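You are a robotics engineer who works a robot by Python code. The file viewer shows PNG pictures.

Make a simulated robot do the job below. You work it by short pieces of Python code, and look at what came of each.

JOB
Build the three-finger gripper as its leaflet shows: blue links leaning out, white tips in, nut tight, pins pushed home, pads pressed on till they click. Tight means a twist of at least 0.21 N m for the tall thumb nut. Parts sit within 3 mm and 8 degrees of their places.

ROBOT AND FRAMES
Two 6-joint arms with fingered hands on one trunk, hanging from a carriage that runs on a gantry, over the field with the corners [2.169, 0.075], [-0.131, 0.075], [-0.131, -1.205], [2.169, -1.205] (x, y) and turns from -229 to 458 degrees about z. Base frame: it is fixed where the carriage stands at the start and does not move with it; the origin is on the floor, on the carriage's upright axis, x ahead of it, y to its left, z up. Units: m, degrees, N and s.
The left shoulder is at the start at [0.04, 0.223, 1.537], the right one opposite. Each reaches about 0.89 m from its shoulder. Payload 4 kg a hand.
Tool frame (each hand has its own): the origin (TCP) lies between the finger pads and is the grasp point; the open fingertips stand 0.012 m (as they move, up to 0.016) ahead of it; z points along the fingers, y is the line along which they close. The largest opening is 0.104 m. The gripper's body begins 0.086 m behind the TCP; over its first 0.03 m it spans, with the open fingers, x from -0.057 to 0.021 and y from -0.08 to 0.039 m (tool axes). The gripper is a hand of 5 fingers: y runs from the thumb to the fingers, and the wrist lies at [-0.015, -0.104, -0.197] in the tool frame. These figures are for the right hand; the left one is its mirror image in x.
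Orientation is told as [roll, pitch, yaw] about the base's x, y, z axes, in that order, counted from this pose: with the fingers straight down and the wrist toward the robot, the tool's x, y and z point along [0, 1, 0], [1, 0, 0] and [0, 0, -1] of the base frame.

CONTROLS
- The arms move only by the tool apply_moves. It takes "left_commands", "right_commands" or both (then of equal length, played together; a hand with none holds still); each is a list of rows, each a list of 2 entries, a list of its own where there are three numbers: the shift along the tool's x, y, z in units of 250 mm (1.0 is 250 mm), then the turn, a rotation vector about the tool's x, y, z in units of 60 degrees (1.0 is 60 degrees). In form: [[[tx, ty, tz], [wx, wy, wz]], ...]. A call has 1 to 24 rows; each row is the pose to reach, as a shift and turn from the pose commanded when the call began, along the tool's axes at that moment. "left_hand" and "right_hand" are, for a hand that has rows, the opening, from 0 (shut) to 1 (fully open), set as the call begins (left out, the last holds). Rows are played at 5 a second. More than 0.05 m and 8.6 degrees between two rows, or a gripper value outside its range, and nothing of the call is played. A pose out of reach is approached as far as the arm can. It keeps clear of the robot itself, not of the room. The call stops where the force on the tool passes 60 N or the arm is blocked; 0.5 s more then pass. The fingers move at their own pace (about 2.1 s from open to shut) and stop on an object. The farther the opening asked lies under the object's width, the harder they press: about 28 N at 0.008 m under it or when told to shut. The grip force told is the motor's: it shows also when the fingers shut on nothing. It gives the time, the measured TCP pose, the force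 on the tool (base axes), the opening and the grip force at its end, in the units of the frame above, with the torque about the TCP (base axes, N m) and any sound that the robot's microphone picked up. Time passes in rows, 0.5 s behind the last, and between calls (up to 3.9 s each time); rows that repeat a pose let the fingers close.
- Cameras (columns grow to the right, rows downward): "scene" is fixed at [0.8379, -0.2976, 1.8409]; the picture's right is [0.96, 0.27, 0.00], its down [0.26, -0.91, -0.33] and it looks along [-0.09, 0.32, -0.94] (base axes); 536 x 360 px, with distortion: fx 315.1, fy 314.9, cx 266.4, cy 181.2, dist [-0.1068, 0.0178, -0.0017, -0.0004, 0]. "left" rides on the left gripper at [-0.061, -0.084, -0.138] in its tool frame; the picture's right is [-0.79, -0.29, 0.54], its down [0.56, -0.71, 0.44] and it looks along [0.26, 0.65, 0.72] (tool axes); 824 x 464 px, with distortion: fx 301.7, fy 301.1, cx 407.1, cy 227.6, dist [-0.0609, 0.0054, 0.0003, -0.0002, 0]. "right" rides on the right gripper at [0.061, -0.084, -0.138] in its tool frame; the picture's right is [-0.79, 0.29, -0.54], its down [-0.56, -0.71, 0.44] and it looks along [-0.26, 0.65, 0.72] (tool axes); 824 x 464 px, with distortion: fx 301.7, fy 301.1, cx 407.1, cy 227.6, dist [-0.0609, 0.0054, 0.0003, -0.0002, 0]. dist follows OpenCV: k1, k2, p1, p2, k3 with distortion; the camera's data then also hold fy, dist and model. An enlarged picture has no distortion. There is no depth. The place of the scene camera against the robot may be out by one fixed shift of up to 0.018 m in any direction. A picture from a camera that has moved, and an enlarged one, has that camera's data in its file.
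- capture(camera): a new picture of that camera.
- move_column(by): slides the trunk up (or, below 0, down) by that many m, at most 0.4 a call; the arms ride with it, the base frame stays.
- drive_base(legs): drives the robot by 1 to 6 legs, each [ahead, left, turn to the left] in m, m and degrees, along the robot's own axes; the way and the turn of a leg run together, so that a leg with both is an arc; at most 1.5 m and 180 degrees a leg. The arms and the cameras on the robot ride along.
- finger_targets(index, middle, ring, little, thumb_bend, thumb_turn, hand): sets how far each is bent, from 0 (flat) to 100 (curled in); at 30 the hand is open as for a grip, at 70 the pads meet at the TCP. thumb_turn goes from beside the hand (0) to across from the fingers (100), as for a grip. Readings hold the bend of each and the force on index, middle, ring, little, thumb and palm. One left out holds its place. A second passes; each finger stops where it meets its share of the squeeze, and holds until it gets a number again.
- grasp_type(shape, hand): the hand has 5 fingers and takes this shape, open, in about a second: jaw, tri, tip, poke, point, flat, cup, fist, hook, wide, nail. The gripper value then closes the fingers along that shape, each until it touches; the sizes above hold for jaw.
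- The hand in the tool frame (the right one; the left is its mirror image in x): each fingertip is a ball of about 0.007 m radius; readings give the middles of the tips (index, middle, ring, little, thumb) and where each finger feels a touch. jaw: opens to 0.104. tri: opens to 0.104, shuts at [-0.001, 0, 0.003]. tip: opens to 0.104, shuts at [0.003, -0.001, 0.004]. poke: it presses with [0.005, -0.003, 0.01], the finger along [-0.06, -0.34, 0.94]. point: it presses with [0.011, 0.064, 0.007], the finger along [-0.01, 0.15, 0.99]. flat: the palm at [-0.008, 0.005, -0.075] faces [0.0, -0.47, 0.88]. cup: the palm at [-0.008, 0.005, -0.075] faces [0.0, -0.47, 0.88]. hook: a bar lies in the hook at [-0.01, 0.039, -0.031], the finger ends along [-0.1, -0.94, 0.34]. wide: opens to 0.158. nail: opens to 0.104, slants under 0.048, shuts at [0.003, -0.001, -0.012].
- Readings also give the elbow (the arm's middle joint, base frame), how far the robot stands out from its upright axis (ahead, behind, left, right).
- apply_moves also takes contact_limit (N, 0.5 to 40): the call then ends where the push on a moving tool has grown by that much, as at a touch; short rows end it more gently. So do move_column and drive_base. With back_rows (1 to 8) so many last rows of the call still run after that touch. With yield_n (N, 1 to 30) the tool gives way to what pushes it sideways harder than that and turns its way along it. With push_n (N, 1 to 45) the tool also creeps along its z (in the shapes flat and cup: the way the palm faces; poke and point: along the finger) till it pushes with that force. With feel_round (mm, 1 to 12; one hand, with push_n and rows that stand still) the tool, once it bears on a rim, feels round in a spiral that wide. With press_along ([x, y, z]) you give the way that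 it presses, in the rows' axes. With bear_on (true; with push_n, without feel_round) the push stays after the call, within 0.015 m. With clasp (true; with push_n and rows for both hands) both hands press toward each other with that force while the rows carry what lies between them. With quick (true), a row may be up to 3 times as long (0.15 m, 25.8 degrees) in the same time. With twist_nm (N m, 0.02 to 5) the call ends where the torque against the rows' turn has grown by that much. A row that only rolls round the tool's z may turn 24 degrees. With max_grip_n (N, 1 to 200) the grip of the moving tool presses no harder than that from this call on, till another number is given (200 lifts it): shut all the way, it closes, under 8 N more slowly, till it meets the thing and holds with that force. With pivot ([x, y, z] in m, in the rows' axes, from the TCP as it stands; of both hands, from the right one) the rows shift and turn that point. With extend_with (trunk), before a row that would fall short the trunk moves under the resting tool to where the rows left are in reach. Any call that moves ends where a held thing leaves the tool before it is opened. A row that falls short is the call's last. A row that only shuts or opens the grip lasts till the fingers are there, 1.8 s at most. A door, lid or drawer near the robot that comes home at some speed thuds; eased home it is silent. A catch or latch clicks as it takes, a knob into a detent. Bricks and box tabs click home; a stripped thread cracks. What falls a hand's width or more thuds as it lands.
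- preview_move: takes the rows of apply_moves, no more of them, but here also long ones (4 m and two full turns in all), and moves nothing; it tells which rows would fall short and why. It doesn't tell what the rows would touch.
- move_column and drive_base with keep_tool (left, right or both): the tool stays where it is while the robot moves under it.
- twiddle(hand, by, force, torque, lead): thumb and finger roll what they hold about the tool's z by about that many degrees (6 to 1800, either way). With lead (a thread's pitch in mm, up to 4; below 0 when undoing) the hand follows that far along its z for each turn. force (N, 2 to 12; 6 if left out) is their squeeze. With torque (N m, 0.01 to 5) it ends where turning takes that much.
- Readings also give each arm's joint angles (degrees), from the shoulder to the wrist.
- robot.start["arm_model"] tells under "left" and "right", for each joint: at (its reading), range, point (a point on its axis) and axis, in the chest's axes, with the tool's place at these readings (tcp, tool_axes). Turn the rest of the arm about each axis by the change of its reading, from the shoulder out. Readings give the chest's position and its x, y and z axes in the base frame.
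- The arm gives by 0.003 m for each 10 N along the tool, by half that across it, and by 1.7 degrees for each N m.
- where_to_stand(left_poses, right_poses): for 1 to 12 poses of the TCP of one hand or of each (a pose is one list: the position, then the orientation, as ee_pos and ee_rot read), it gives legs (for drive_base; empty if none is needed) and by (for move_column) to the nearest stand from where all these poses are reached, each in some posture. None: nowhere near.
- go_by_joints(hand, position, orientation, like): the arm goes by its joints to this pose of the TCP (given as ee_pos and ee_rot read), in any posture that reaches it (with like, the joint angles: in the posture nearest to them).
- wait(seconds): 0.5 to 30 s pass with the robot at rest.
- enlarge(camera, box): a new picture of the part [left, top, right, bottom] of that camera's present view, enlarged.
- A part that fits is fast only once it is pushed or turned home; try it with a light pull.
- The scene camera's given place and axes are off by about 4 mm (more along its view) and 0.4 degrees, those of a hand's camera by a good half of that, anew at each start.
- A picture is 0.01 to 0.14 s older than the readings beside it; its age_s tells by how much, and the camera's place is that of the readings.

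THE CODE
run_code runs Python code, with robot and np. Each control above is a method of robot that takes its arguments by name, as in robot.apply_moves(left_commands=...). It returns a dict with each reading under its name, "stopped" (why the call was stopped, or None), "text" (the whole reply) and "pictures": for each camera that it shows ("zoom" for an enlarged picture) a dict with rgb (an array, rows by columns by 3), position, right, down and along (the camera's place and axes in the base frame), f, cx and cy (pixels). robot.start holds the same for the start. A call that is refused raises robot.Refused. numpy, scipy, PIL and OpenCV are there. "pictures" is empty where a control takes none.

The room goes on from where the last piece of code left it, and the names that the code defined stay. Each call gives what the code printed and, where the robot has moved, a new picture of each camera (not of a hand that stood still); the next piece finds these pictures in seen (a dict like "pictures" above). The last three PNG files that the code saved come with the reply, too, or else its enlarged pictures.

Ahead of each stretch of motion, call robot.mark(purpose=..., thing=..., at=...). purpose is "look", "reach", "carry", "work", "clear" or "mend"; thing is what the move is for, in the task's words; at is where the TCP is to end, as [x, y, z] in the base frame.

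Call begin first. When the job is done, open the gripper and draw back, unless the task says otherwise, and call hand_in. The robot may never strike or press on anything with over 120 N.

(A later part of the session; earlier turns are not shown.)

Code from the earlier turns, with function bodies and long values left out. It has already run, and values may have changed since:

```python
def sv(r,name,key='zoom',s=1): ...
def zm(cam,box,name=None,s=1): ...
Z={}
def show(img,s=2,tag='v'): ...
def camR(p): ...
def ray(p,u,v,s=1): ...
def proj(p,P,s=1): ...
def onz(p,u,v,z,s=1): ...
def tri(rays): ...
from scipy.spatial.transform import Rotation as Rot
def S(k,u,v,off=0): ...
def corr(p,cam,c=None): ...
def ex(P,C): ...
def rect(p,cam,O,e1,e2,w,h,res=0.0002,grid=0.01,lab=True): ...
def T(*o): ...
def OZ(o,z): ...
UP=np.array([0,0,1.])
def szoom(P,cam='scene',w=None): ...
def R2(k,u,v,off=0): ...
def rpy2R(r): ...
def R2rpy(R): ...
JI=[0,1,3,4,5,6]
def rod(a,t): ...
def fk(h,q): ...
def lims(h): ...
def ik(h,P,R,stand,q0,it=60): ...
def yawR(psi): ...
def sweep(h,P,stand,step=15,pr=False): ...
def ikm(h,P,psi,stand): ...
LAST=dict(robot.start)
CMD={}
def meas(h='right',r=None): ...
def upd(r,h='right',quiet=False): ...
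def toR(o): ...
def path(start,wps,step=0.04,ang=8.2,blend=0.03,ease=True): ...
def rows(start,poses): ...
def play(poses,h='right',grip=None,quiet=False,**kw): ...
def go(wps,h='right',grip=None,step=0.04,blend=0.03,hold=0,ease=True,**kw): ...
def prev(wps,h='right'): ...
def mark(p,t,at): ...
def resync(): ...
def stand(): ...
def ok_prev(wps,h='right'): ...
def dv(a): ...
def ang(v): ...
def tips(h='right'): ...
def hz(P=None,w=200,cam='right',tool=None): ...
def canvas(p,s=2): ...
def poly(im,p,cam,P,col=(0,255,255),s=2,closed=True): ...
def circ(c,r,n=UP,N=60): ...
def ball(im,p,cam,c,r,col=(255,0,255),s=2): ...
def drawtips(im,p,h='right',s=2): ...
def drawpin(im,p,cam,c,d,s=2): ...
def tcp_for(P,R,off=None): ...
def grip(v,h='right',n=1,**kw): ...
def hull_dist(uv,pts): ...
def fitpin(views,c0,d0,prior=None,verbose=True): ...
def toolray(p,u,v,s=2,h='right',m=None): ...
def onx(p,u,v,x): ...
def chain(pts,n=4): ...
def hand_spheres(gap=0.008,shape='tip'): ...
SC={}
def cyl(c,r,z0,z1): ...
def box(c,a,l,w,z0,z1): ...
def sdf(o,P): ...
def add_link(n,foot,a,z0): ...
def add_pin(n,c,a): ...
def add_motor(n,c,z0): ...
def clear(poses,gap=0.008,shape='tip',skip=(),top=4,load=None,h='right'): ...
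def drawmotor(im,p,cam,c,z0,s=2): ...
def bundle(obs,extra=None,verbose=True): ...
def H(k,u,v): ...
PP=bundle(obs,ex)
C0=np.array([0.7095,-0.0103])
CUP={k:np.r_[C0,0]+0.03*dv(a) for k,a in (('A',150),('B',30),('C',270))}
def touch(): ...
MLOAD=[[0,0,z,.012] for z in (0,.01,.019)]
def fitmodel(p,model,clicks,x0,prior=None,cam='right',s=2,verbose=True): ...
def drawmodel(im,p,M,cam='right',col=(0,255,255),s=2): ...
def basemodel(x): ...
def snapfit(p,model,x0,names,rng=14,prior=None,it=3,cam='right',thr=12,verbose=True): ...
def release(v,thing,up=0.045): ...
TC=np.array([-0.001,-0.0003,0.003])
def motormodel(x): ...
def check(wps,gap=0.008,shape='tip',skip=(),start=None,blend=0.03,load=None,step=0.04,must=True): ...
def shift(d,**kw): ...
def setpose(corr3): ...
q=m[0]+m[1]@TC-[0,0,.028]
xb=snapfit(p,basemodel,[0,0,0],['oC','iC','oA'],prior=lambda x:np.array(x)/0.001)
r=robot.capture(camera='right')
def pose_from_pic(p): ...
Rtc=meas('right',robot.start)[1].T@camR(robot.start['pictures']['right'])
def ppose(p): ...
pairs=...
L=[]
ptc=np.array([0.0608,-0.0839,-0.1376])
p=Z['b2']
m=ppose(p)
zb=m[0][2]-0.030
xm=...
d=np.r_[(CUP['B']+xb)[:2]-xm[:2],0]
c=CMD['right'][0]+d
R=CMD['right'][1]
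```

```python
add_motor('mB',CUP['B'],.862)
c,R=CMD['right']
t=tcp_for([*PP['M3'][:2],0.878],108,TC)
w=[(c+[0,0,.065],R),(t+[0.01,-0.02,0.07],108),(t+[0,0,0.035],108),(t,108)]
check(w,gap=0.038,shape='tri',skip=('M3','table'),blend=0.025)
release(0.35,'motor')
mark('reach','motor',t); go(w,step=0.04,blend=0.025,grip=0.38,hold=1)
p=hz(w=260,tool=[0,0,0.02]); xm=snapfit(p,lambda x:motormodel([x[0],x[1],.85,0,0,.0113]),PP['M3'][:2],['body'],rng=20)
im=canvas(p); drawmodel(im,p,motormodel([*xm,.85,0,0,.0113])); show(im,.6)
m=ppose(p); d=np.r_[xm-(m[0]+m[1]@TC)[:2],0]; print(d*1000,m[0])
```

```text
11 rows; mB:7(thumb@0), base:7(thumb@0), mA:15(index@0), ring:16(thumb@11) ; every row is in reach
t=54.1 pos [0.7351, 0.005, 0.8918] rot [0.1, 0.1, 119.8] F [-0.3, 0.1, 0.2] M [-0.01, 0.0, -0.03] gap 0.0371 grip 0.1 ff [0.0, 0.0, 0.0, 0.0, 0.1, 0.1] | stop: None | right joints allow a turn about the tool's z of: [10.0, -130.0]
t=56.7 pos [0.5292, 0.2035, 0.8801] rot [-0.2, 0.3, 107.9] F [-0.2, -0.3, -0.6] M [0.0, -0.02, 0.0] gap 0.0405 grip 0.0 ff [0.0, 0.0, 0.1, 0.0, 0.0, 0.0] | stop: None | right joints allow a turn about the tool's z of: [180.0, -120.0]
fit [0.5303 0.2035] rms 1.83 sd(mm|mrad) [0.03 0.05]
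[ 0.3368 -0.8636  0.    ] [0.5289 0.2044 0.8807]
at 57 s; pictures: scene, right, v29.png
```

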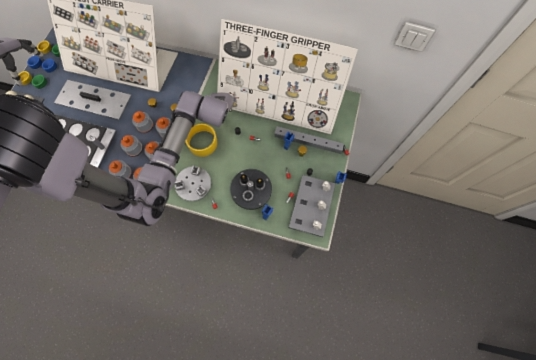

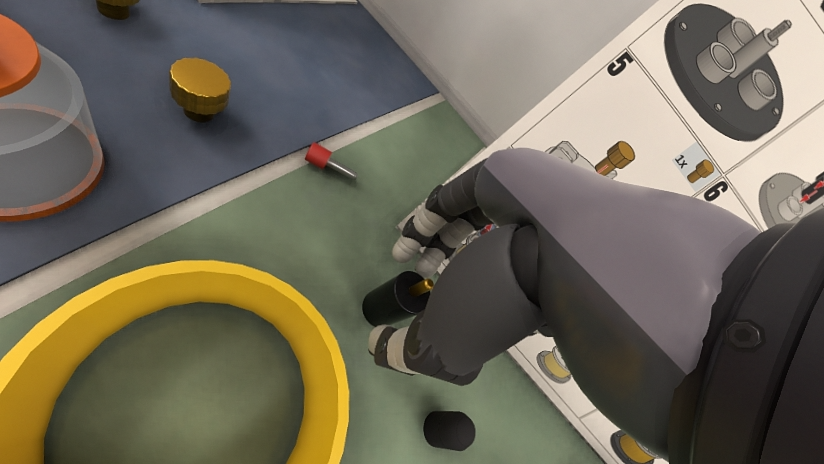

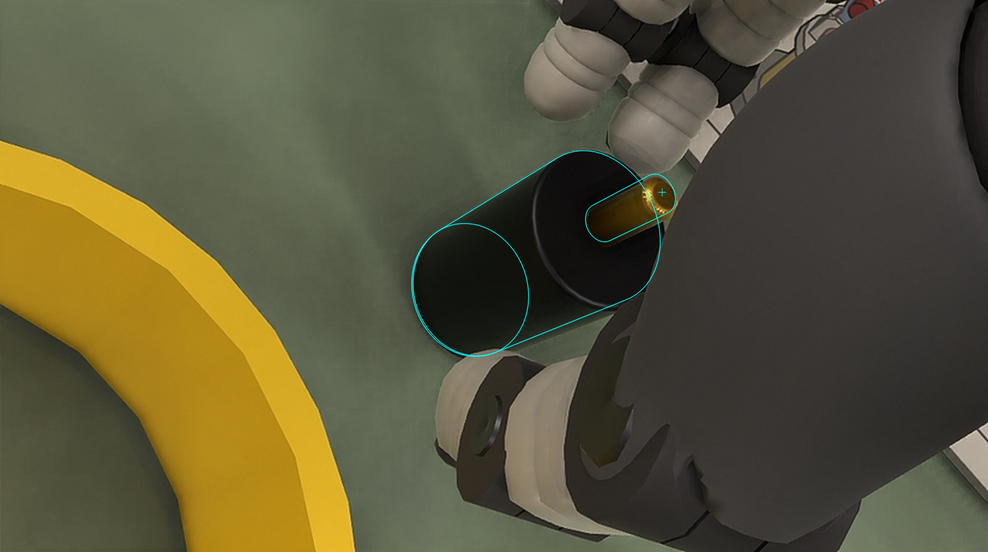

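```python
Z['pe_h']=hz(P=[0.44,0.248,0.857],w=140)
del SC['M3']
t2=tcp_for(CUP['C']+0.912*UP,12,TC)
w=[(t+[0,0,0.085],108),(t2+[-0.04,0.03,0.06],30),(t2+[0,0,0.03],12),(t2,12)]
check(w,gap=0.024,shape='tri',load=MLOAD,blend=0.025,skip=('table',))
mark('carry','motor',t2-[0,0,.022])
grip(0.0,n=2,max_grip_n=12); print(touch())
go(w,step=0.04,blend=0.025,hold=1)
p=Z['b3']=hz(w=300,tool=[0,0,0.02]); m=ppose(p); q=m[0]+m[1]@TC-[0,0,.0277]
xb=snapfit(p,basemodel,[0,0,0],['oA','oB','oC'],prior=lambda x:np.array(x)/0.001)
xm=snapfit(p,lambda x:motormodel([x[0],x[1],q[2],x[2],x[3],.0113]),[*q[:2],0,0],['body','shaft'],rng=16,prior=lambda x:[x[2]/.02,x[3]/.02])
im=canvas(p); drawmodel(im,p,basemodel(xb),col=(255,0,255)); drawmodel(im,p,motormodel([xm[0],xm[1],q[2],xm[2],xm[3],.0113])); show(im,1)
d=np.r_[(CUP['C']+xb)[:2]-xm[:2],0]; print(d*1000,m[1].T@(np.r_[xm[:2],q[2]]-m[0]))
```

```text
16 rows; base:6(load@16), mB:18(index@16), ring:19(thumb@0), mA:23(load@13) ; every row is in reach
t=58.8 pos [0.5295, 0.2032, 0.8801] rot [-0.2, 0.2, 107.8] F [0.1, -0.7, -0.3] M [0.01, 0.01, -0.02] gap 0.0178 grip 12.3 ff [5.8, 5.2, 0.0, 0.0, 10.6, 0.0] | stop: None | right joints allow a turn about the tool's z of: [180.0, -120.0]
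['right_touch: [[0.0047, 0.0112, 0.0037], [-0.0083, 0.0102, 0.0031], -, -, [0.0001, -0.011, 0.003]]']
t=62.6 pos [0.7104, -0.0397, 0.9161] rot [0.0, 0.0, 11.5] F [1.4, -0.2, -0.9] M [0.01, 0.01, -0.02] gap 0.017 grip 12.5 ff [6.0, 4.7, 0.0, 0.0, 10.3, 0.1] | stop: None | right joints allow a turn about the tool's z of: [70.0, -90.0]
fit [0.0001 0.0003 0.0023] rms 1.06 sd(mm|mrad) [0.05 0.02 0.12]
fit [ 0.7114 -0.0399  0.0044  0.0172] rms 1.82 sd(mm|mrad) [0.07 0.05 1.81 1.45]
[-1.7612 -0.1559  0.    ] [-0.0014  0.0004  0.0307]
at 63 s; pictures: scene, right, v30.png
```

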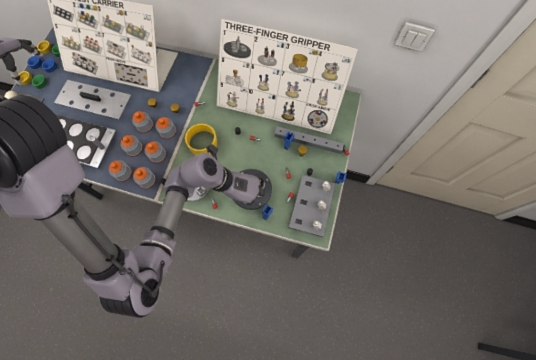

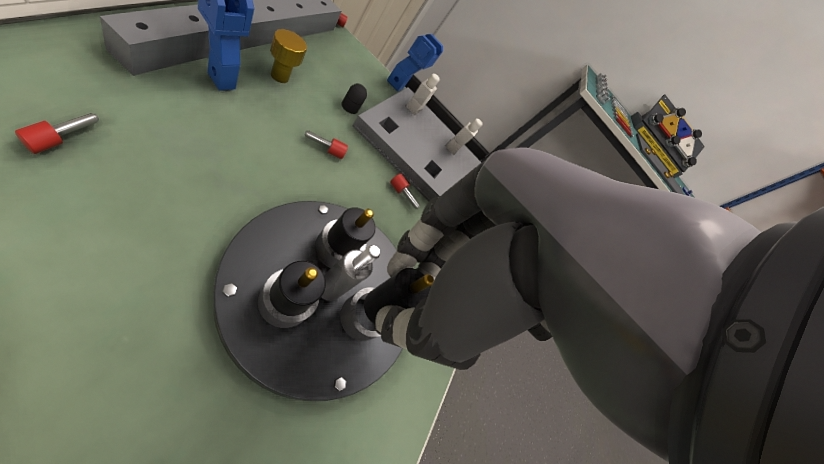

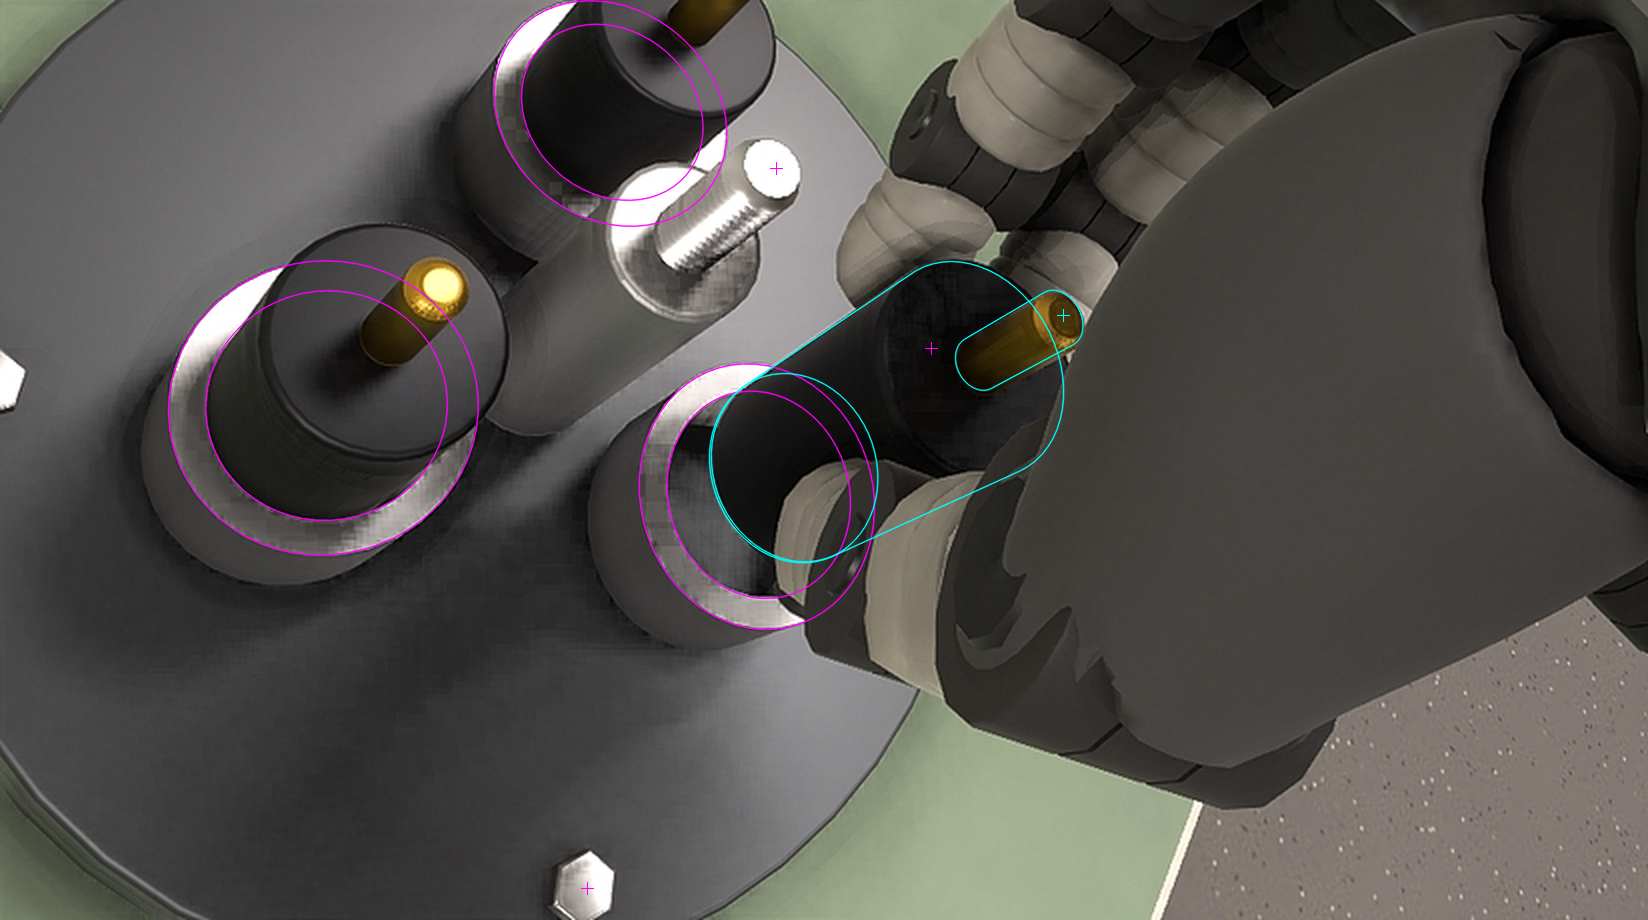

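```python
Z['nut_h']=hz(P=[0.81,0.16,0.88],w=170)
c=CMD['right'][0]+[-0.0012,-0.0003,0]; R=CMD['right'][1]
go([(c-[0,0,.002],R),(c-[0,0,.028],R)],step=0.003,ease=False,blend=0,contact_limit=3)
print('bottom z',meas()[0][2]-0.0305); show(Z['nut_h'])
```

```text
t=65.2 pos [0.7082, -0.0383, 0.8915] rot [0.0, -0.1, 11.6] F [0.0, 0.5, 0.5] M [0.0, -0.04, -0.02] gap 0.0176 grip 11.9 ff [6.0, 5.0, 0.0, 0.0, 10.5, 0.0] | stop: stopped in row 10 (right hand): the force on the tool changed by as much as was asked; the commanded pose now lies on the row's line, as far along as the tool got | right joints allow a turn about the tool's z of: [80.0, -90.0] / stopped in row 10 (right hand): the force on the tool changed by as much as was asked; the commanded pose now lies on the row's line, as far along as the tool got
  ended 4.7 mm from aim
bottom z 0.861
at 65 s; pictures: scene, right, v31.png
```

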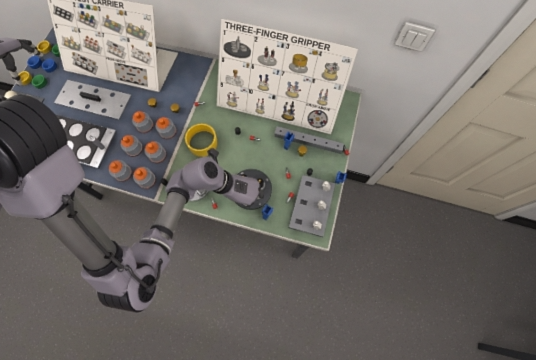

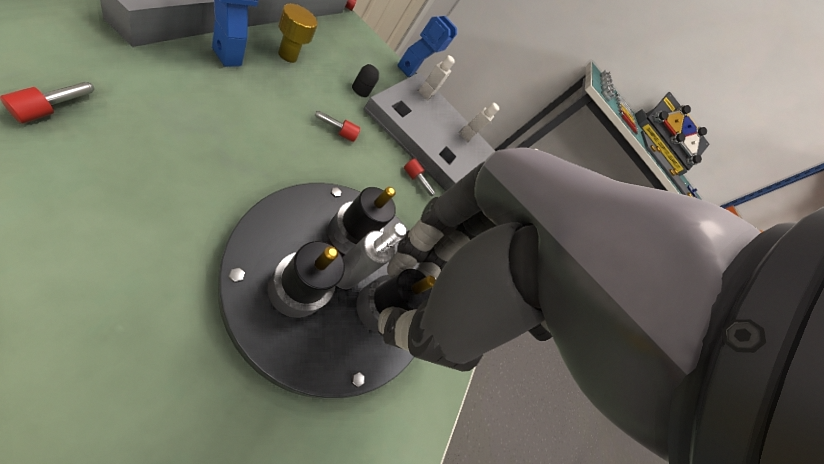

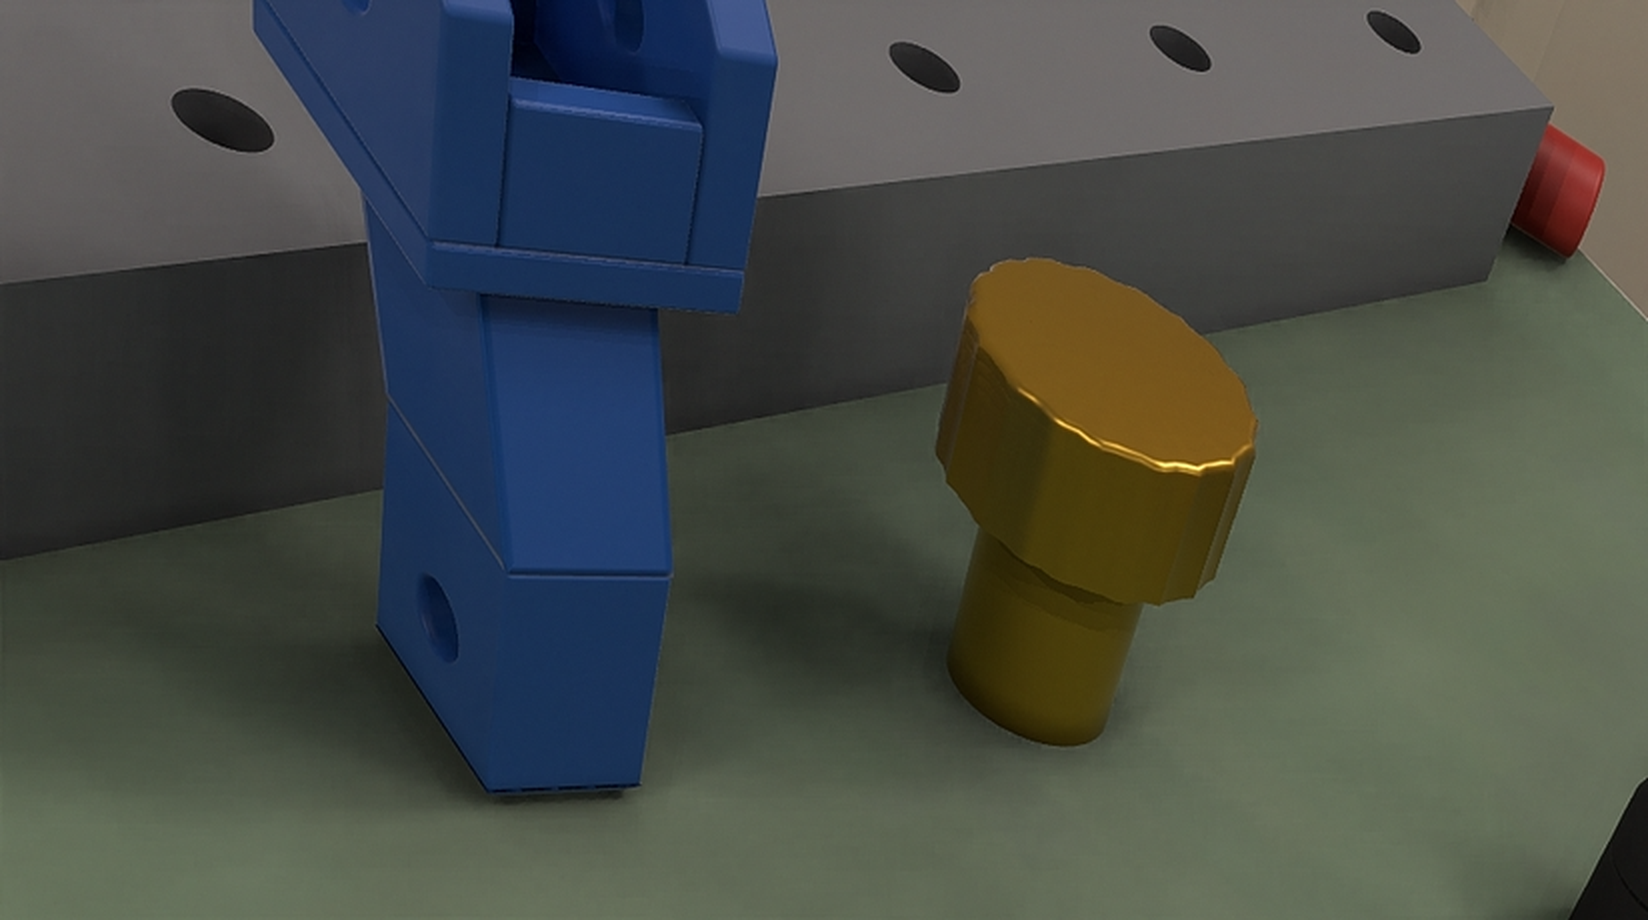

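```python
add_motor('mC',CUP['C'],.862)
c,R=CMD['right']
RC0=np.array([0.5003,0.1046]); WC=np.array([-0.004,-0.001,0.003])
t=tcp_for([*RC0,0.881],98,WC)
w1=[(c+[0,0,.065],R),([0.62,0.03,0.975],55)]
w2=[(t+[0,0,0.075],98),(t+[0,0,0.04],98)]
check(w1+w2,gap=0.038,shape='tri',skip=('table',),blend=0.025)
print(clear([(t+[0,0,.04],yawR(98)),(t,yawR(98))],0.122,'jaw'))
release(0.35,'motor')
mark('reach','yellow ring',t); go(w1,blend=0.025)
upd(robot.grasp_type(shape='wide',hand='right'))
go(w2,grip=0.80,blend=0.025); print(LAST['right_fingertips'])
def ringmodel(x):
    x=np.array(x,float); c=x[:3]; a=np.array([x[3],x[4],1]) if len(x)>3 else UP; a=a/np.linalg.norm(a)
    return {'ot':circ(c,.0507,a),'it':circ(c,.0464,a),'ob':circ(c-.046*a,.0507,a),'ib':circ(c-.046*a,.0464,a)}
p=hz(w=420,tool=[0,0,0.03]); xr=snapfit(p,lambda x:ringmodel([x[0],x[1],.896]),RC0,['ot','it'],rng=10)
im=canvas(p); drawmodel(im,p,ringmodel([*xr,.896])); show(im,1); m=ppose(p); print(m[1].T@(np.r_[xr,.896]-m[0]))
```

```text
14 rows; base:6(f0@0), mC:6(f0@0), mB:7(index@0), ring:17(index@14) ; every row is in reach
ring:7(thumb@1), plate:18(thumb@1), table:23(index@1), pad1:59(f2@1)
t=66.8 pos [0.7082, -0.0384, 0.8913] rot [0.0, 0.0, 11.6] F [-0.3, 0.3, 0.6] M [-0.01, -0.03, 0.03] gap 0.0365 grip 0.0 ff [0.1, 0.1, 0.1, 0.0, 0.0, 0.0] | stop: None | right joints allow a turn about the tool's z of: [80.0, -90.0]
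t=68.8 pos [0.6206, 0.031, 0.976] rot [-0.3, -0.1, 54.7] F [-0.7, 0.0, 0.1] M [0.0, 0.0, 0.01] gap 0.0366 grip 0.0 ff [0.0, 0.0, 0.0, 0.1, 0.1, 0.0] | stop: None | right joints allow a turn about the tool's z of: [90.0, -160.0]
t=69.7 pos [0.6206, 0.0308, 0.9759] rot [-0.3, 0.0, 54.5] F [-0.1, 0.1, 0.9] M [-0.01, -0.01, 0.03] gap 0.1529 grip 0.0 ff [0.1, 0.0, 0.0, 0.1, 0.0, 0.0] | stop: None | 
t=71.8 pos [0.4971, 0.1045, 0.9241] rot [0.1, 0.1, 97.7] F [-0.6, -0.2, 0.5] M [0.01, 0.01, -0.02] gap 0.1259 grip 0.1 ff [0.1, 0.0, 0.0, 0.0, 0.0, 0.1] | stop: None | right joints allow a turn about the tool's z of: [20.0, -110.0]
[[0.0114, 0.0692, -0.004], [-0.0109, 0.07, -0.0016], [-0.0315, 0.0699, -0.006], [-0.0568, 0.0646, -0.0263], [0.0001, -0.0707, -0.0039]]
fit [0.5001 0.1055] rms 1.89 sd(mm|mrad) [0.03 0.02]
[-0.0038  0.0003  0.0288]
at 72 s; pictures: scene, right, v32.png
```

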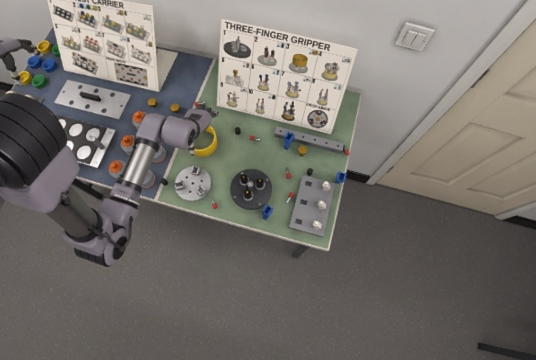

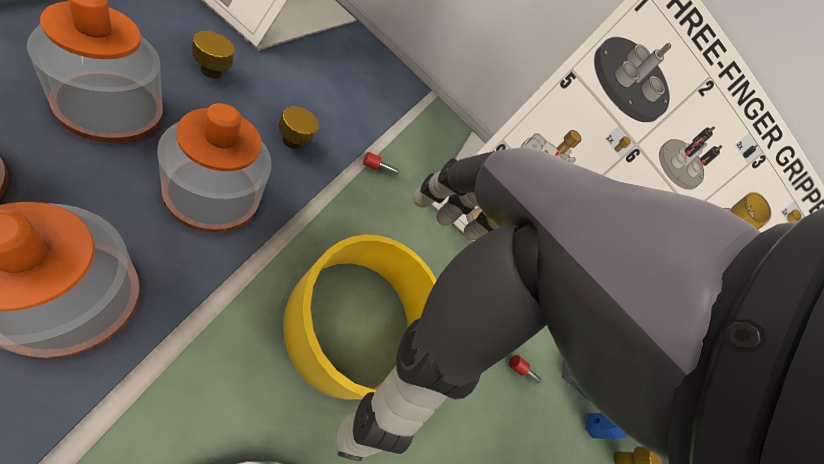

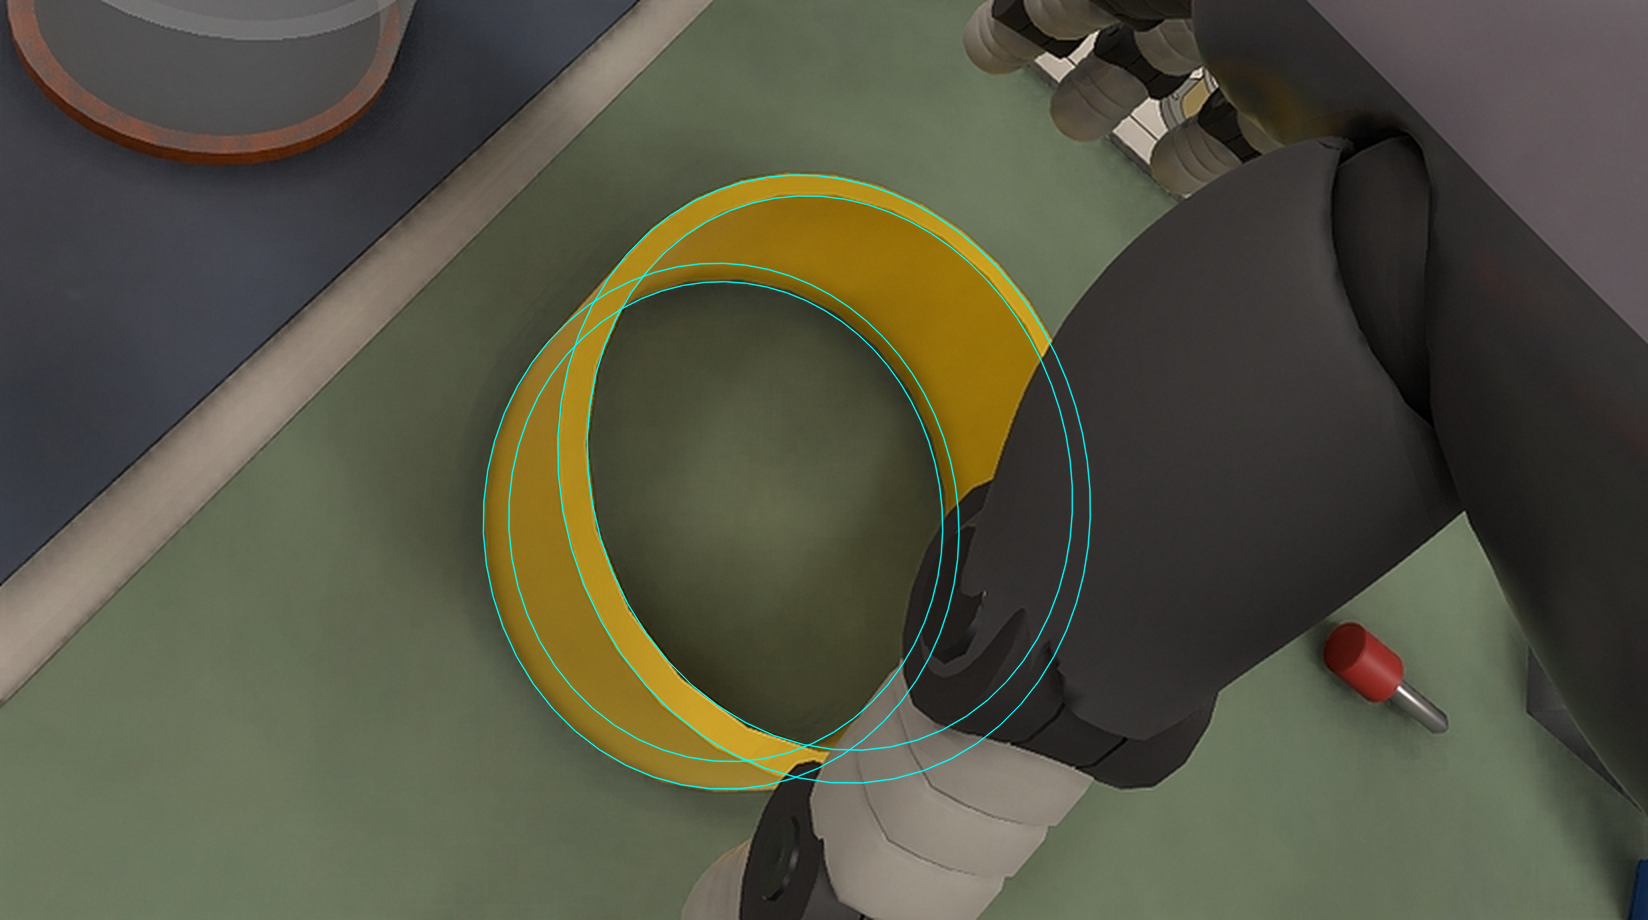

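```python
c,R=CMD['right']; g=c.copy(); g[2]=0.888; g[:2]+=(m[1]@np.array([0.0002,0.0006,0]))[:2]
del SC['ring']
mark('reach','yellow ring',g); go([(g,R)],step=0.02)
grip(0.0,n=2,max_grip_n=12); print(LAST['right_fingertips'],touch())
t2=g+np.r_[C0-RC0,0]; t2[2]=0.888+0.046
w=[(g+[0,0,0.095],R),(t2+[-0.01,0,0.05],R),(t2+[0,0,0.03],R),(t2,R)]
RLOAD=[[-.004+.048*np.cos(a),.048*np.sin(a),.035,.003] for a in np.linspace(0,6.28,30)]
check(w,gap=0.10,shape='jaw',load=RLOAD,blend=0.03,skip=('table',))
mark('carry','yellow ring',t2-[0,0,.034]); go(w[:3],step=0.035,blend=0.03,hold=1)
p=Z['c1']=hz(w=420,tool=[0,0,0.03]); m=ppose(p)
xr=snapfit(p,ringmodel,[*(m[0]+m[1]@[-0.004,0,-0.008]),0,0],['ot','it','ib'],rng=14)
xb=snapfit(p,basemodel,[0,0,0],['oA','oC'],rng=8,prior=lambda x:np.array(x)/0.0005)
im=canvas(p); drawmodel(im,p,ringmodel(xr)); drawmodel(im,p,basemodel(xb),col=(255,0,255)); show(im,1); print(m[1].T@(xr[:3]-m[0]))
```

```text
t=72.8 pos [0.4958, 0.1063, 0.8874] rot [0.2, 0.1, 97.7] F [0.5, -0.7, 0.4] M [0.02, 0.02, 0.04] gap 0.1259 grip 0.1 ff [0.0, 0.1, 0.0, 0.0, 0.0, 0.1] | stop: None | right joints allow a turn about the tool's z of: [30.0, -130.0]
t=74.8 pos [0.4958, 0.1064, 0.8879] rot [0.2, 0.2, 97.6] F [0.4, 1.0, 1.4] M [-0.05, 0.04, 0.01] gap 0.0985 grip 11.4 ff [7.1, 4.2, 1.4, 0.1, 12.1, 0.1] | stop: None | right joints allow a turn about the tool's z of: [30.0, -130.0]
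[[0.0103, 0.0516, 0.0039], [-0.0096, 0.0544, 0.0043], [-0.0307, 0.0482, -0.0003], [-0.0526, 0.0466, -0.0136], [0.0001, -0.0593, 0.0021]] ['right_touch: [[0.0089, 0.0475, -0.0064], [-0.0096, 0.0494, 0.0045], [-0.0272, 0.0425, -0.0001], -, [0.0004, -0.0518, -0.0072]]']
11 rows; mC:2(load@11), mB:3(load@11), mA:4(load@11), base:18(load@11) ; every row is in reach
t=78.1 pos [0.7052, -0.0097, 0.9641] rot [0.1, -0.2, 97.6] F [0.4, 0.4, -1.0] M [0.03, 0.0, 0.03] gap 0.0948 grip 12.0 ff [6.7, 3.9, 1.4, 0.0, 10.9, 0.1] | stop: None | right joints allow a turn about the tool's z of: [0.0, 0.0]
fit [ 0.711  -0.0112  0.9722 -0.0114 -0.022 ] rms 1.29 sd(mm|mrad) [0.03 0.03 0.06 1.28 0.86]
fit [ 0.0006 -0.0005  0.0013] rms 1.11 sd(mm|mrad) [0.08 0.08 0.4 ]
[-0.0046 -0.0018 -0.0072]
at 78 s; pictures: scene, right, v33.png
```

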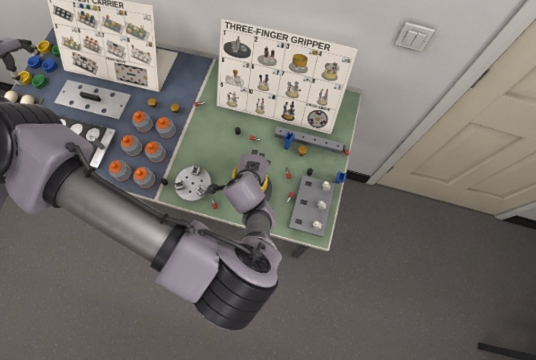

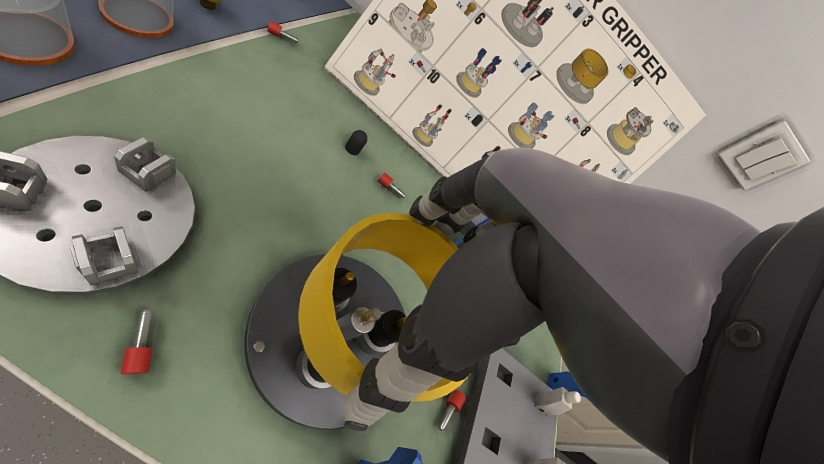

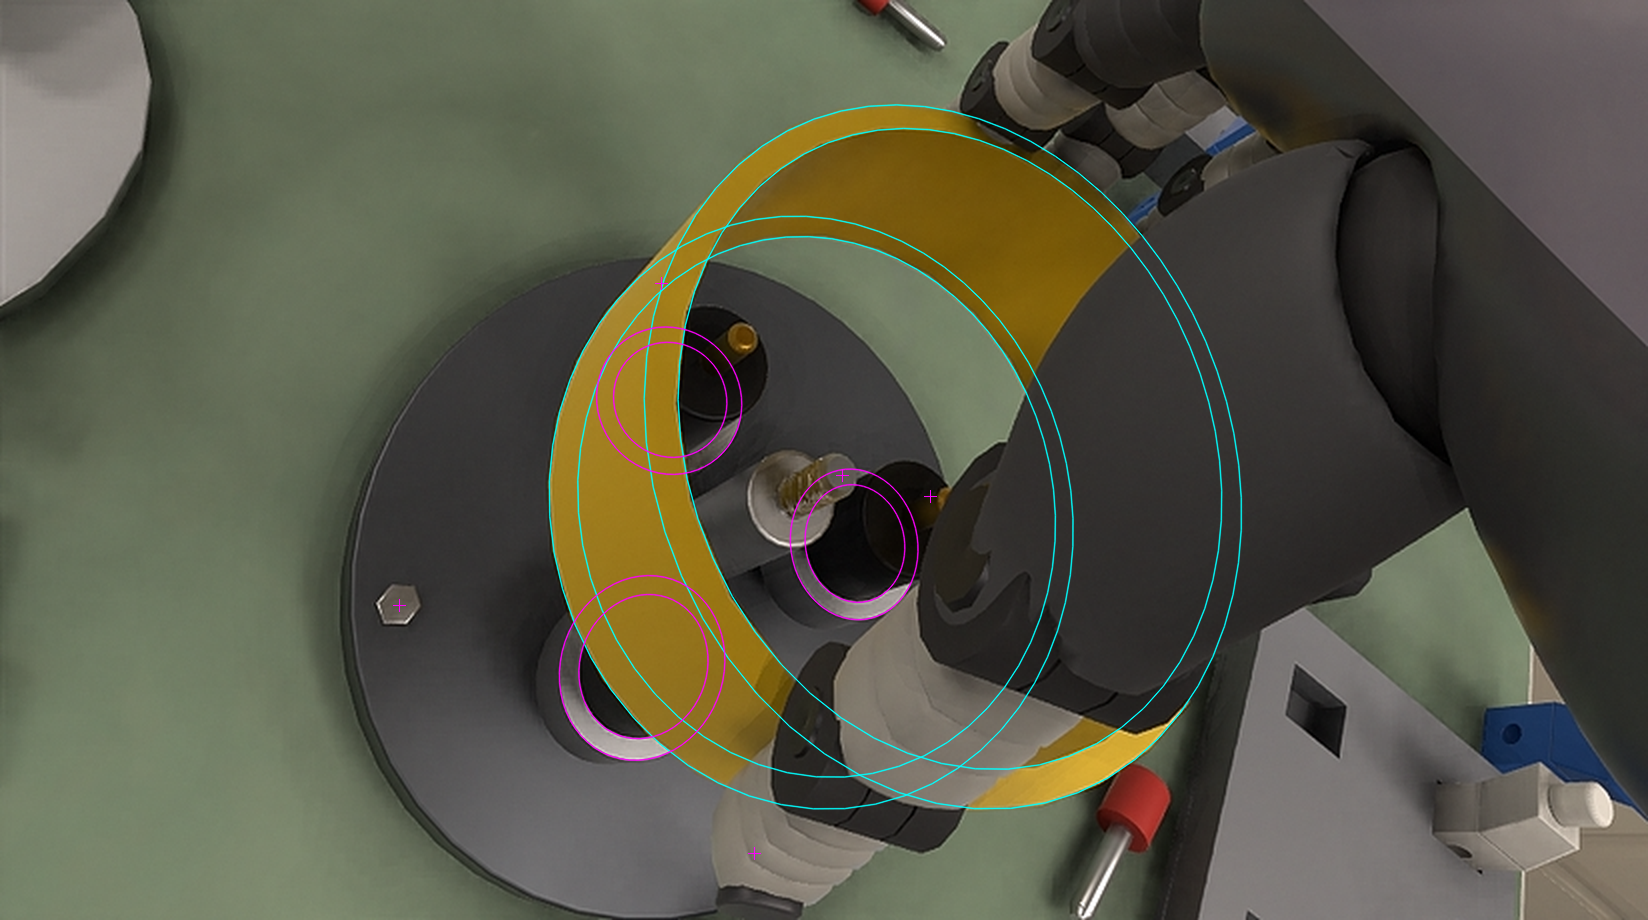

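```python
def aim(p,P_now,P_to,dR=np.eye(3)):
    """commanded tool pose that takes the picture's point P_now to P_to, turned by dR about it"""
    m=ppose(p); new=np.array(P_to)+dR@(m[0]-np.array(P_now))
    return CMD['right'][0]+(new-m[0]), dR@CMD['right'][1]
def level(a):
    a=np.array(a,float); a/=np.linalg.norm(a); return Rot.from_rotvec(np.cross(a,UP)).as_matrix()
a=np.array([xr[3],xr[4],1]); bot=xr[:3]-.046*a/np.linalg.norm(a)
P,R=aim(p,bot,[C0[0]+0.0004,C0[1]+0.0001,0.883],level(a))
go([(P+[0,0,0.03],R),(P,R)],step=0.015,hold=1)
p=Z['c2']=hz(w=420,tool=[0,0,0.03]); m=ppose(p)
xr=snapfit(p,ringmodel,[*(m[0]+m[1]@[-0.0046,-0.0018,-0.0072]),0,0],['ot','it','ib'],rng=8)
xb=np.zeros(3)
im=canvas(p); drawmodel(im,p,ringmodel(xr)); drawmodel(im,p,basemodel(xb),col=(255,0,255)); show(im,1); print(m[1].T@(xr[:3]-m[0]))
```

```text
t=78.3 pos [0.705, -0.0097, 0.9641] rot [0.2, -0.2, 97.6] F [0.9, -0.3, 0.3] M [-0.01, 0.0, 0.01] gap 0.0948 grip 12.1 ff [6.8, 3.8, 1.4, 0.1, 10.9, 0.0] | stop: None | right hand out of reach, approached as far as the arm can: row 1 (row 1: the arm can't take that pose from this posture; short by 0.008 m and 1.0 degrees) / right joints allow a turn about the tool's z of: [0.0, 0.0]
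  ended 43.3 mm from aim
fit [ 0.7108 -0.0112  0.9723 -0.0106 -0.0224] rms 1.13 sd(mm|mrad) [0.03 0.03 0.06 1.31 0.86]
[-0.0046 -0.0018 -0.0072]
at 78 s; pictures: scene, v34.png
```

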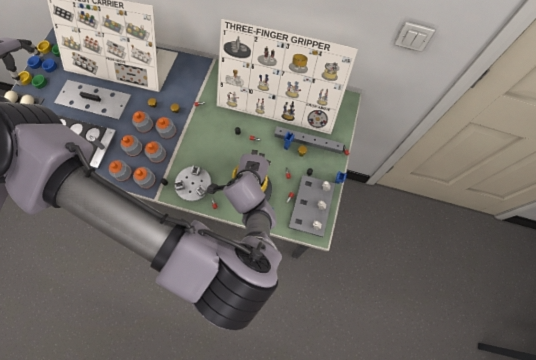

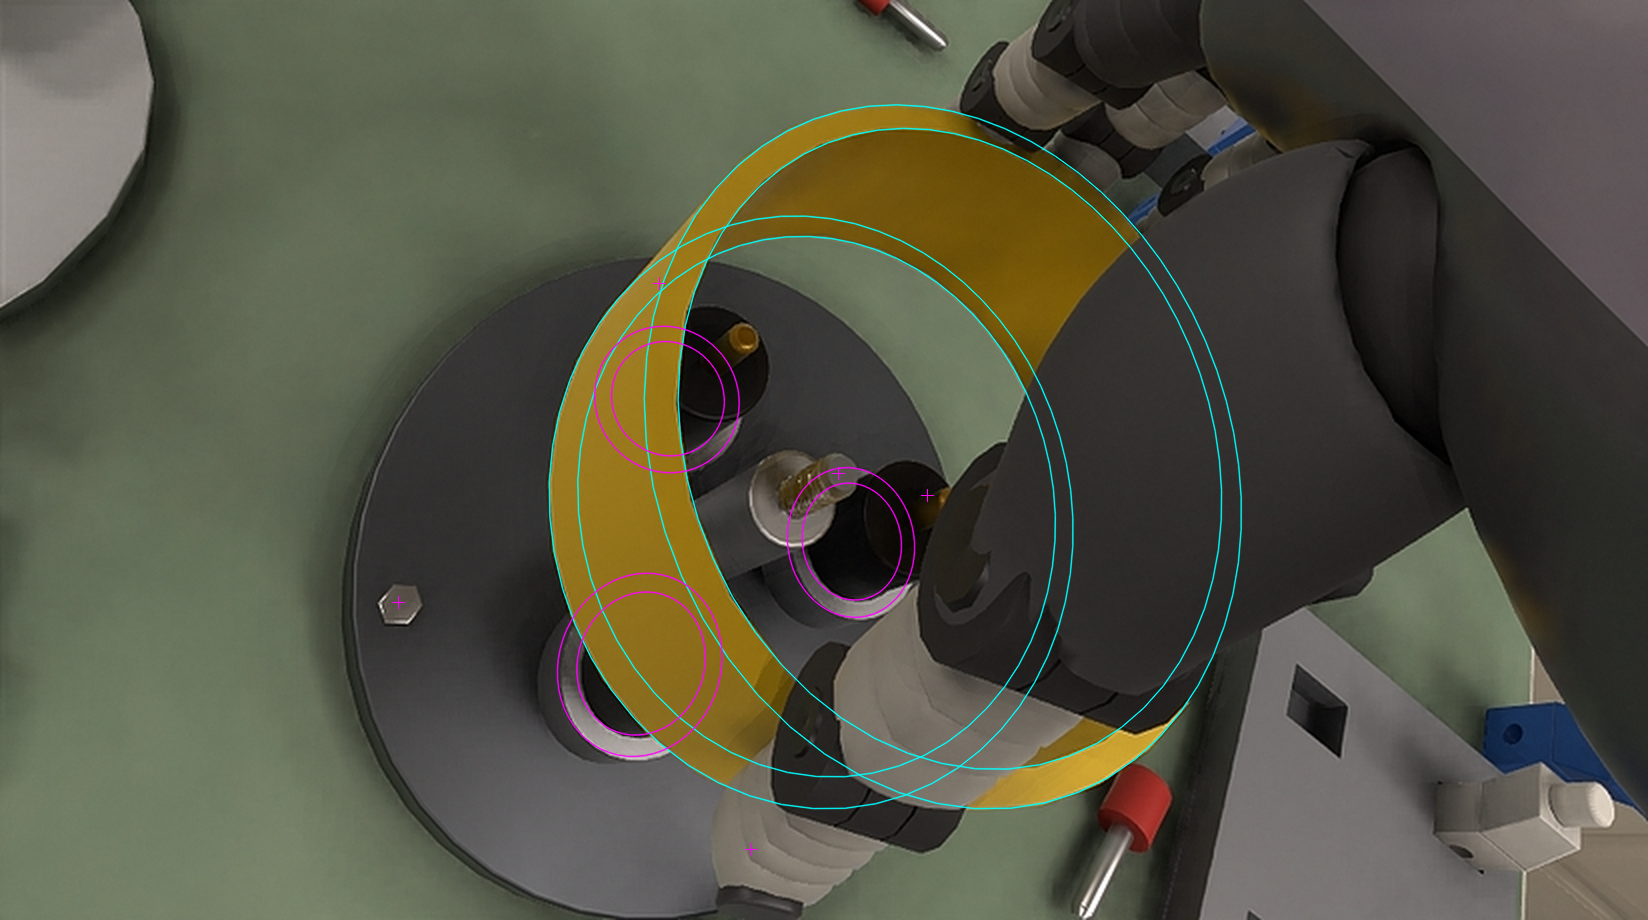

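```python
print(LAST['right_joint angles'],LAST['chest position'])
q=np.array(LAST['right_joint angles'])[JI]
for z in (0.964,0.95,0.93,0.90): print(z,ik('right',[P[0],P[1],z],R,stand(),q))
for st in ((0.25,-0.261,90.3,1.52),(0.25,-0.31,90.3,1.48),(0.29,-0.33,90.3,1.49)):
    print(st,[np.round(ik('right',[P[0],P[1],z],R,st,q)[0]) for z in (0.964,0.90)])
```

```text
[-60.1, 70.3, 0.0, 98.8, -67.0, -5.5, 131.0] [0.2502, -0.2611, 1.4819]
0.964 (array([-60.0563,  73.0314,  97.9556, -73.5115,  -4.0609, 140.3509]), False)
0.95 (array([ -53.709 ,   70.7767,   95.2716, -102.4427,    2.4753,  167.6905]), False)
0.93 (array([-48.3072,  60.3725,  91.4833, -90.5655,   7.8604, 145.6256]), True)
0.9 (array([-42.2836,  51.2078,  85.6096, -86.8308,  12.6958, 132.4061]), True)
(0.25, -0.261, 90.3, 1.52) [array([-47.,  59.,  91., -90.,   9., 143.]), array([-36.,  43.,  77., -82.,  16., 118.])]
(0.25, -0.31, 90.3, 1.48) [array([ -43.,   70.,   95., -107.,   13.,  172.]), array([-32.,  50.,  82., -99.,  20., 142.])]
(0.29, -0.33, 90.3, 1.49) [array([ -34.,   60.,   98., -123.,   25.,  172.]), array([ -27.,   45.,   85., -115.,   25.,  154.])]
at 78 s; pictures: none, as the robot has not moved
```

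```python
def track(ps,st=None,q=None,h='right'):
    q=np.array(LAST[h+'_joint angles'])[JI] if q is None else q; st=st or stand(); Q=[q]; okk=True
    for P_,R_ in ps:
        q,ok=ik(h,P_,toR(R_),st,q); Q.append(q); okk&=ok
    Q=np.array(Q); return f"ik {'ok' if okk else 'FAIL'} min|j5| {np.abs(Q[1:,4]).min():.0f} maxstep {np.abs(np.diff(Q,axis=0)).max():.0f} end {np.round(Q[-1]).astype(int)}",Q[-1],okk
_chk=check
def check(wps,*a,**k):
    print(track(path(k.get('start') or CMD['right'],wps,blend=k.get('blend',.03)))[0]); _chk(wps,*a,**k)
a=np.array([xr[3],xr[4],1]); bot=xr[:3]-.046*a/np.linalg.norm(a)
Rz=lambda d: rod(UP,np.radians(d))
P1,R1=aim(p,bot,[C0[0]+0.0006,C0[1]+0.0,0.922],Rz(-22)@level(a))
P,R=aim(p,bot,[C0[0]+0.0004,C0[1]+0.0,0.883],Rz(-32)@level(a))
w=[(P1,R1),(P,R)]; check(w,gap=0.10,shape='jaw',skip=('table',),blend=0.005)
print(track([(P,R),(P-[0,0,.01],R),(P-[0,0,.021],R)],q=track(path(CMD['right'],w))[1])[0])
```

```text
ik FAIL min|j5| 7 maxstep 46 end [-44  36 108  -7 -36  61]
6 rows; mC:19(thumb@6), mB:20(f0@6), base:35(f0@6), mA:39(index@6) ; right hand would fall short: row 1, 2 (row 1: the arm can't take that pose from this posture; short by 0.006 m and 15.0 degrees; another posture of the arm reaches the last pose; with extend_with the robot looks for a place from which the rows are in reach)
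Traceback (most recent call last):
  File "code51", line 13, in <module>
    w=[(P1,R1),(P,R)]; check(w,gap=0.10,shape='jaw',skip=('table',),blend=0.005)
                       ~~~~~^^^^^^^^^^^^^^^^^^^^^^^^^^^^^^^^^^^^^^^^^^^^^^^^^^^^
  File "code51", line 8, in check
    print(track(path(k.get('start') or CMD['right'],wps,blend=k.get('blend',.03)))[0]); _chk(wps,*a,**k)
                                                                                        ~~~~^^^^^^^^^^^^
  File "code38", line 8, in check
    if must and not t.startswith('every'): raise RuntimeError('not in reach')
                                           ^^^^^^^^^^^^^^^^^^^^^^^^^^^^^^^^^^
RuntimeError: not in reach
at 78 s; pictures: scene
```

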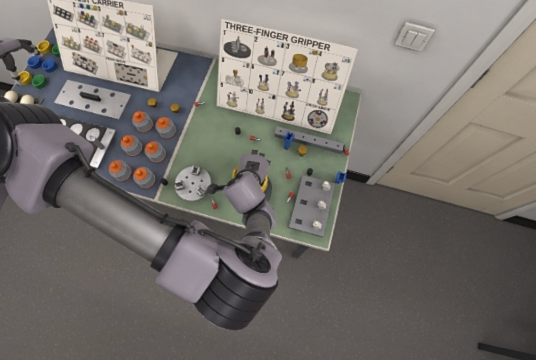

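```python
c,Rc=CMD['right']
def pv(poses): return robot.preview_move(right_commands=rows(CMD['right'],poses))['text'].split('\n')[0][:150]
for n,dp,da in (('down',[0,0,-.04],0),('down small',[0,0,-.004],0),('yaw-',[0,0,0],-8),('yaw+',[0,0,0],8),('yaw+ 30',[0,0,0],30),('down yaw+',[0,0,-.04],30),('down yaw-',[0,0,-.04],-30),('north',[0,.01,0],0),('south',[0,-.01,0],0),('west',[-.01,0,0],0),('east',[.01,0,0],0),('up',[0,0,.01],0)):
    ps=[(c+np.array(dp)*f,Rz(da*f)@Rc) for f in np.linspace(0,1,13)[1:]]
    print(n,pv(ps),track(ps)[0])
```

```text
down every row is in reach ik FAIL min|j5| 0 maxstep 6 end [-48  57  91 -86   7 138]
down small every row is in reach ik FAIL min|j5| 4 maxstep 2 end [-59  70  97 -73  -4 137]
yaw- every row is in reach ik FAIL min|j5| 6 maxstep 48 end [-58  58 110 -14 -18  72]
yaw+ every row is in reach ik ok min|j5| 2 maxstep 18 end [-59  65 102 -29  -2  81]
yaw+ 30 every row is in reach ik ok min|j5| 0 maxstep 32 end [-54  67  93 -41  20  78]
down yaw+ every row is in reach ik ok min|j5| 0 maxstep 20 end [-42  55  83 -61  30  86]
down yaw- right hand would fall short: row 2, 3, 4, 5, 6, 7, 8, 9, 10, 11, 12 (row 2: the arm can't take that pose from this posture; short by 0.005 m and 4.0 d ik FAIL min|j5| 5 maxstep 61 end [-45  36 108  -9 -34  62]
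north every row is in reach ik FAIL min|j5| 3 maxstep 5 end [-58  73  97 -84  -3 151]
south right hand would fall short: row 12 (row 12: the arm can't take that pose from this posture; short by 0.003 m and 0.0 degrees; another posture of the  ik ok min|j5| 6 maxstep 9 end [-65  77  98 -82 -10 153]
west right hand would fall short: row 8, 10, 11, 12 (row 8: the arm can't take that pose from this posture; short by 0.003 m and 0.0 degrees; another postu ik FAIL min|j5| 5 maxstep 5 end [-59  67 100 -60  -5 121]
east every row is in reach ik FAIL min|j5| 6 maxstep 12 end [-59  64 103 -26  -7  84]
up right hand would fall short: row 12 (row 12: joint 1 at its end (1 is at the shoulder); short by 0.003 m and 0.0 degrees; the last pose is in reach wi ik FAIL min|j5| 5 maxstep 21 end [-66  95 100 -77 -25 163]
at 78 s; pictures: scene
```

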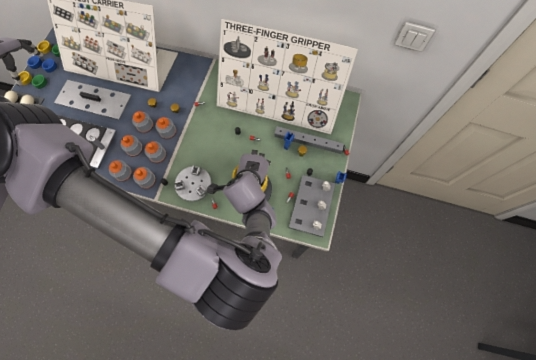

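```python
Pa,Ra=aim(p,bot,bot,Rz(-12))
ps=path(CMD['right'],[(Pa,Ra)],ang=2.5,ease=False)+path((Pa,Ra),[(P1,R1),(P,R)],step=0.012,ang=6,blend=0.005)
print(len(ps),pv(ps),track(ps)[0])
assert pv(ps).startswith('every')
play(ps); print(LAST['right_joint angles'])
p=Z['c2']=hz(w=420,tool=[0,0,0.03]); m=ppose(p)
xr=snapfit(p,ringmodel,[*(m[0]+m[1]@[-0.0046,-0.0018,-0.0072]),0,0],['ot','it','ib'],rng=8)
xb=np.zeros(3)
im=canvas(p); drawmodel(im,p,ringmodel(xr)); drawmodel(im,p,basemodel(xb),col=(255,0,255)); show(im,1); print(m[1].T@(xr[:3]-m[0]))
```

```text
11 every row is in reach ik FAIL min|j5| 7 maxstep 51 end [-44  36 108  -6 -36  61]
t=79.4 pos [0.7076, -0.0107, 0.9662] rot [0.3, -0.1, 95.1] F [-0.1, 0.2, -0.8] M [0.0, 0.04, -0.02] gap 0.0958 grip 12.2 ff [6.6, 4.0, 1.2, 0.0, 10.9, 0.0] | stop: None | right hand out of reach, approached as far as the arm can: row 3 (row 3: the arm can't take that pose from this posture; short by 0.003 m and 4.0 degrees) / right joints allow a turn about the tool's z of: [0.0, 0.0]
  ended 45.6 mm from aim
[-61.5, 68.3, 0.0, 101.8, -49.3, -8.8, 113.1]
fit [ 0.7122 -0.0103  0.9741  0.0014 -0.0172] rms 1.07 sd(mm|mrad) [0.03 0.03 0.07 1.28 0.84]
[-0.0044 -0.0017 -0.0071]
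at 79 s; pictures: scene, v35.png
```

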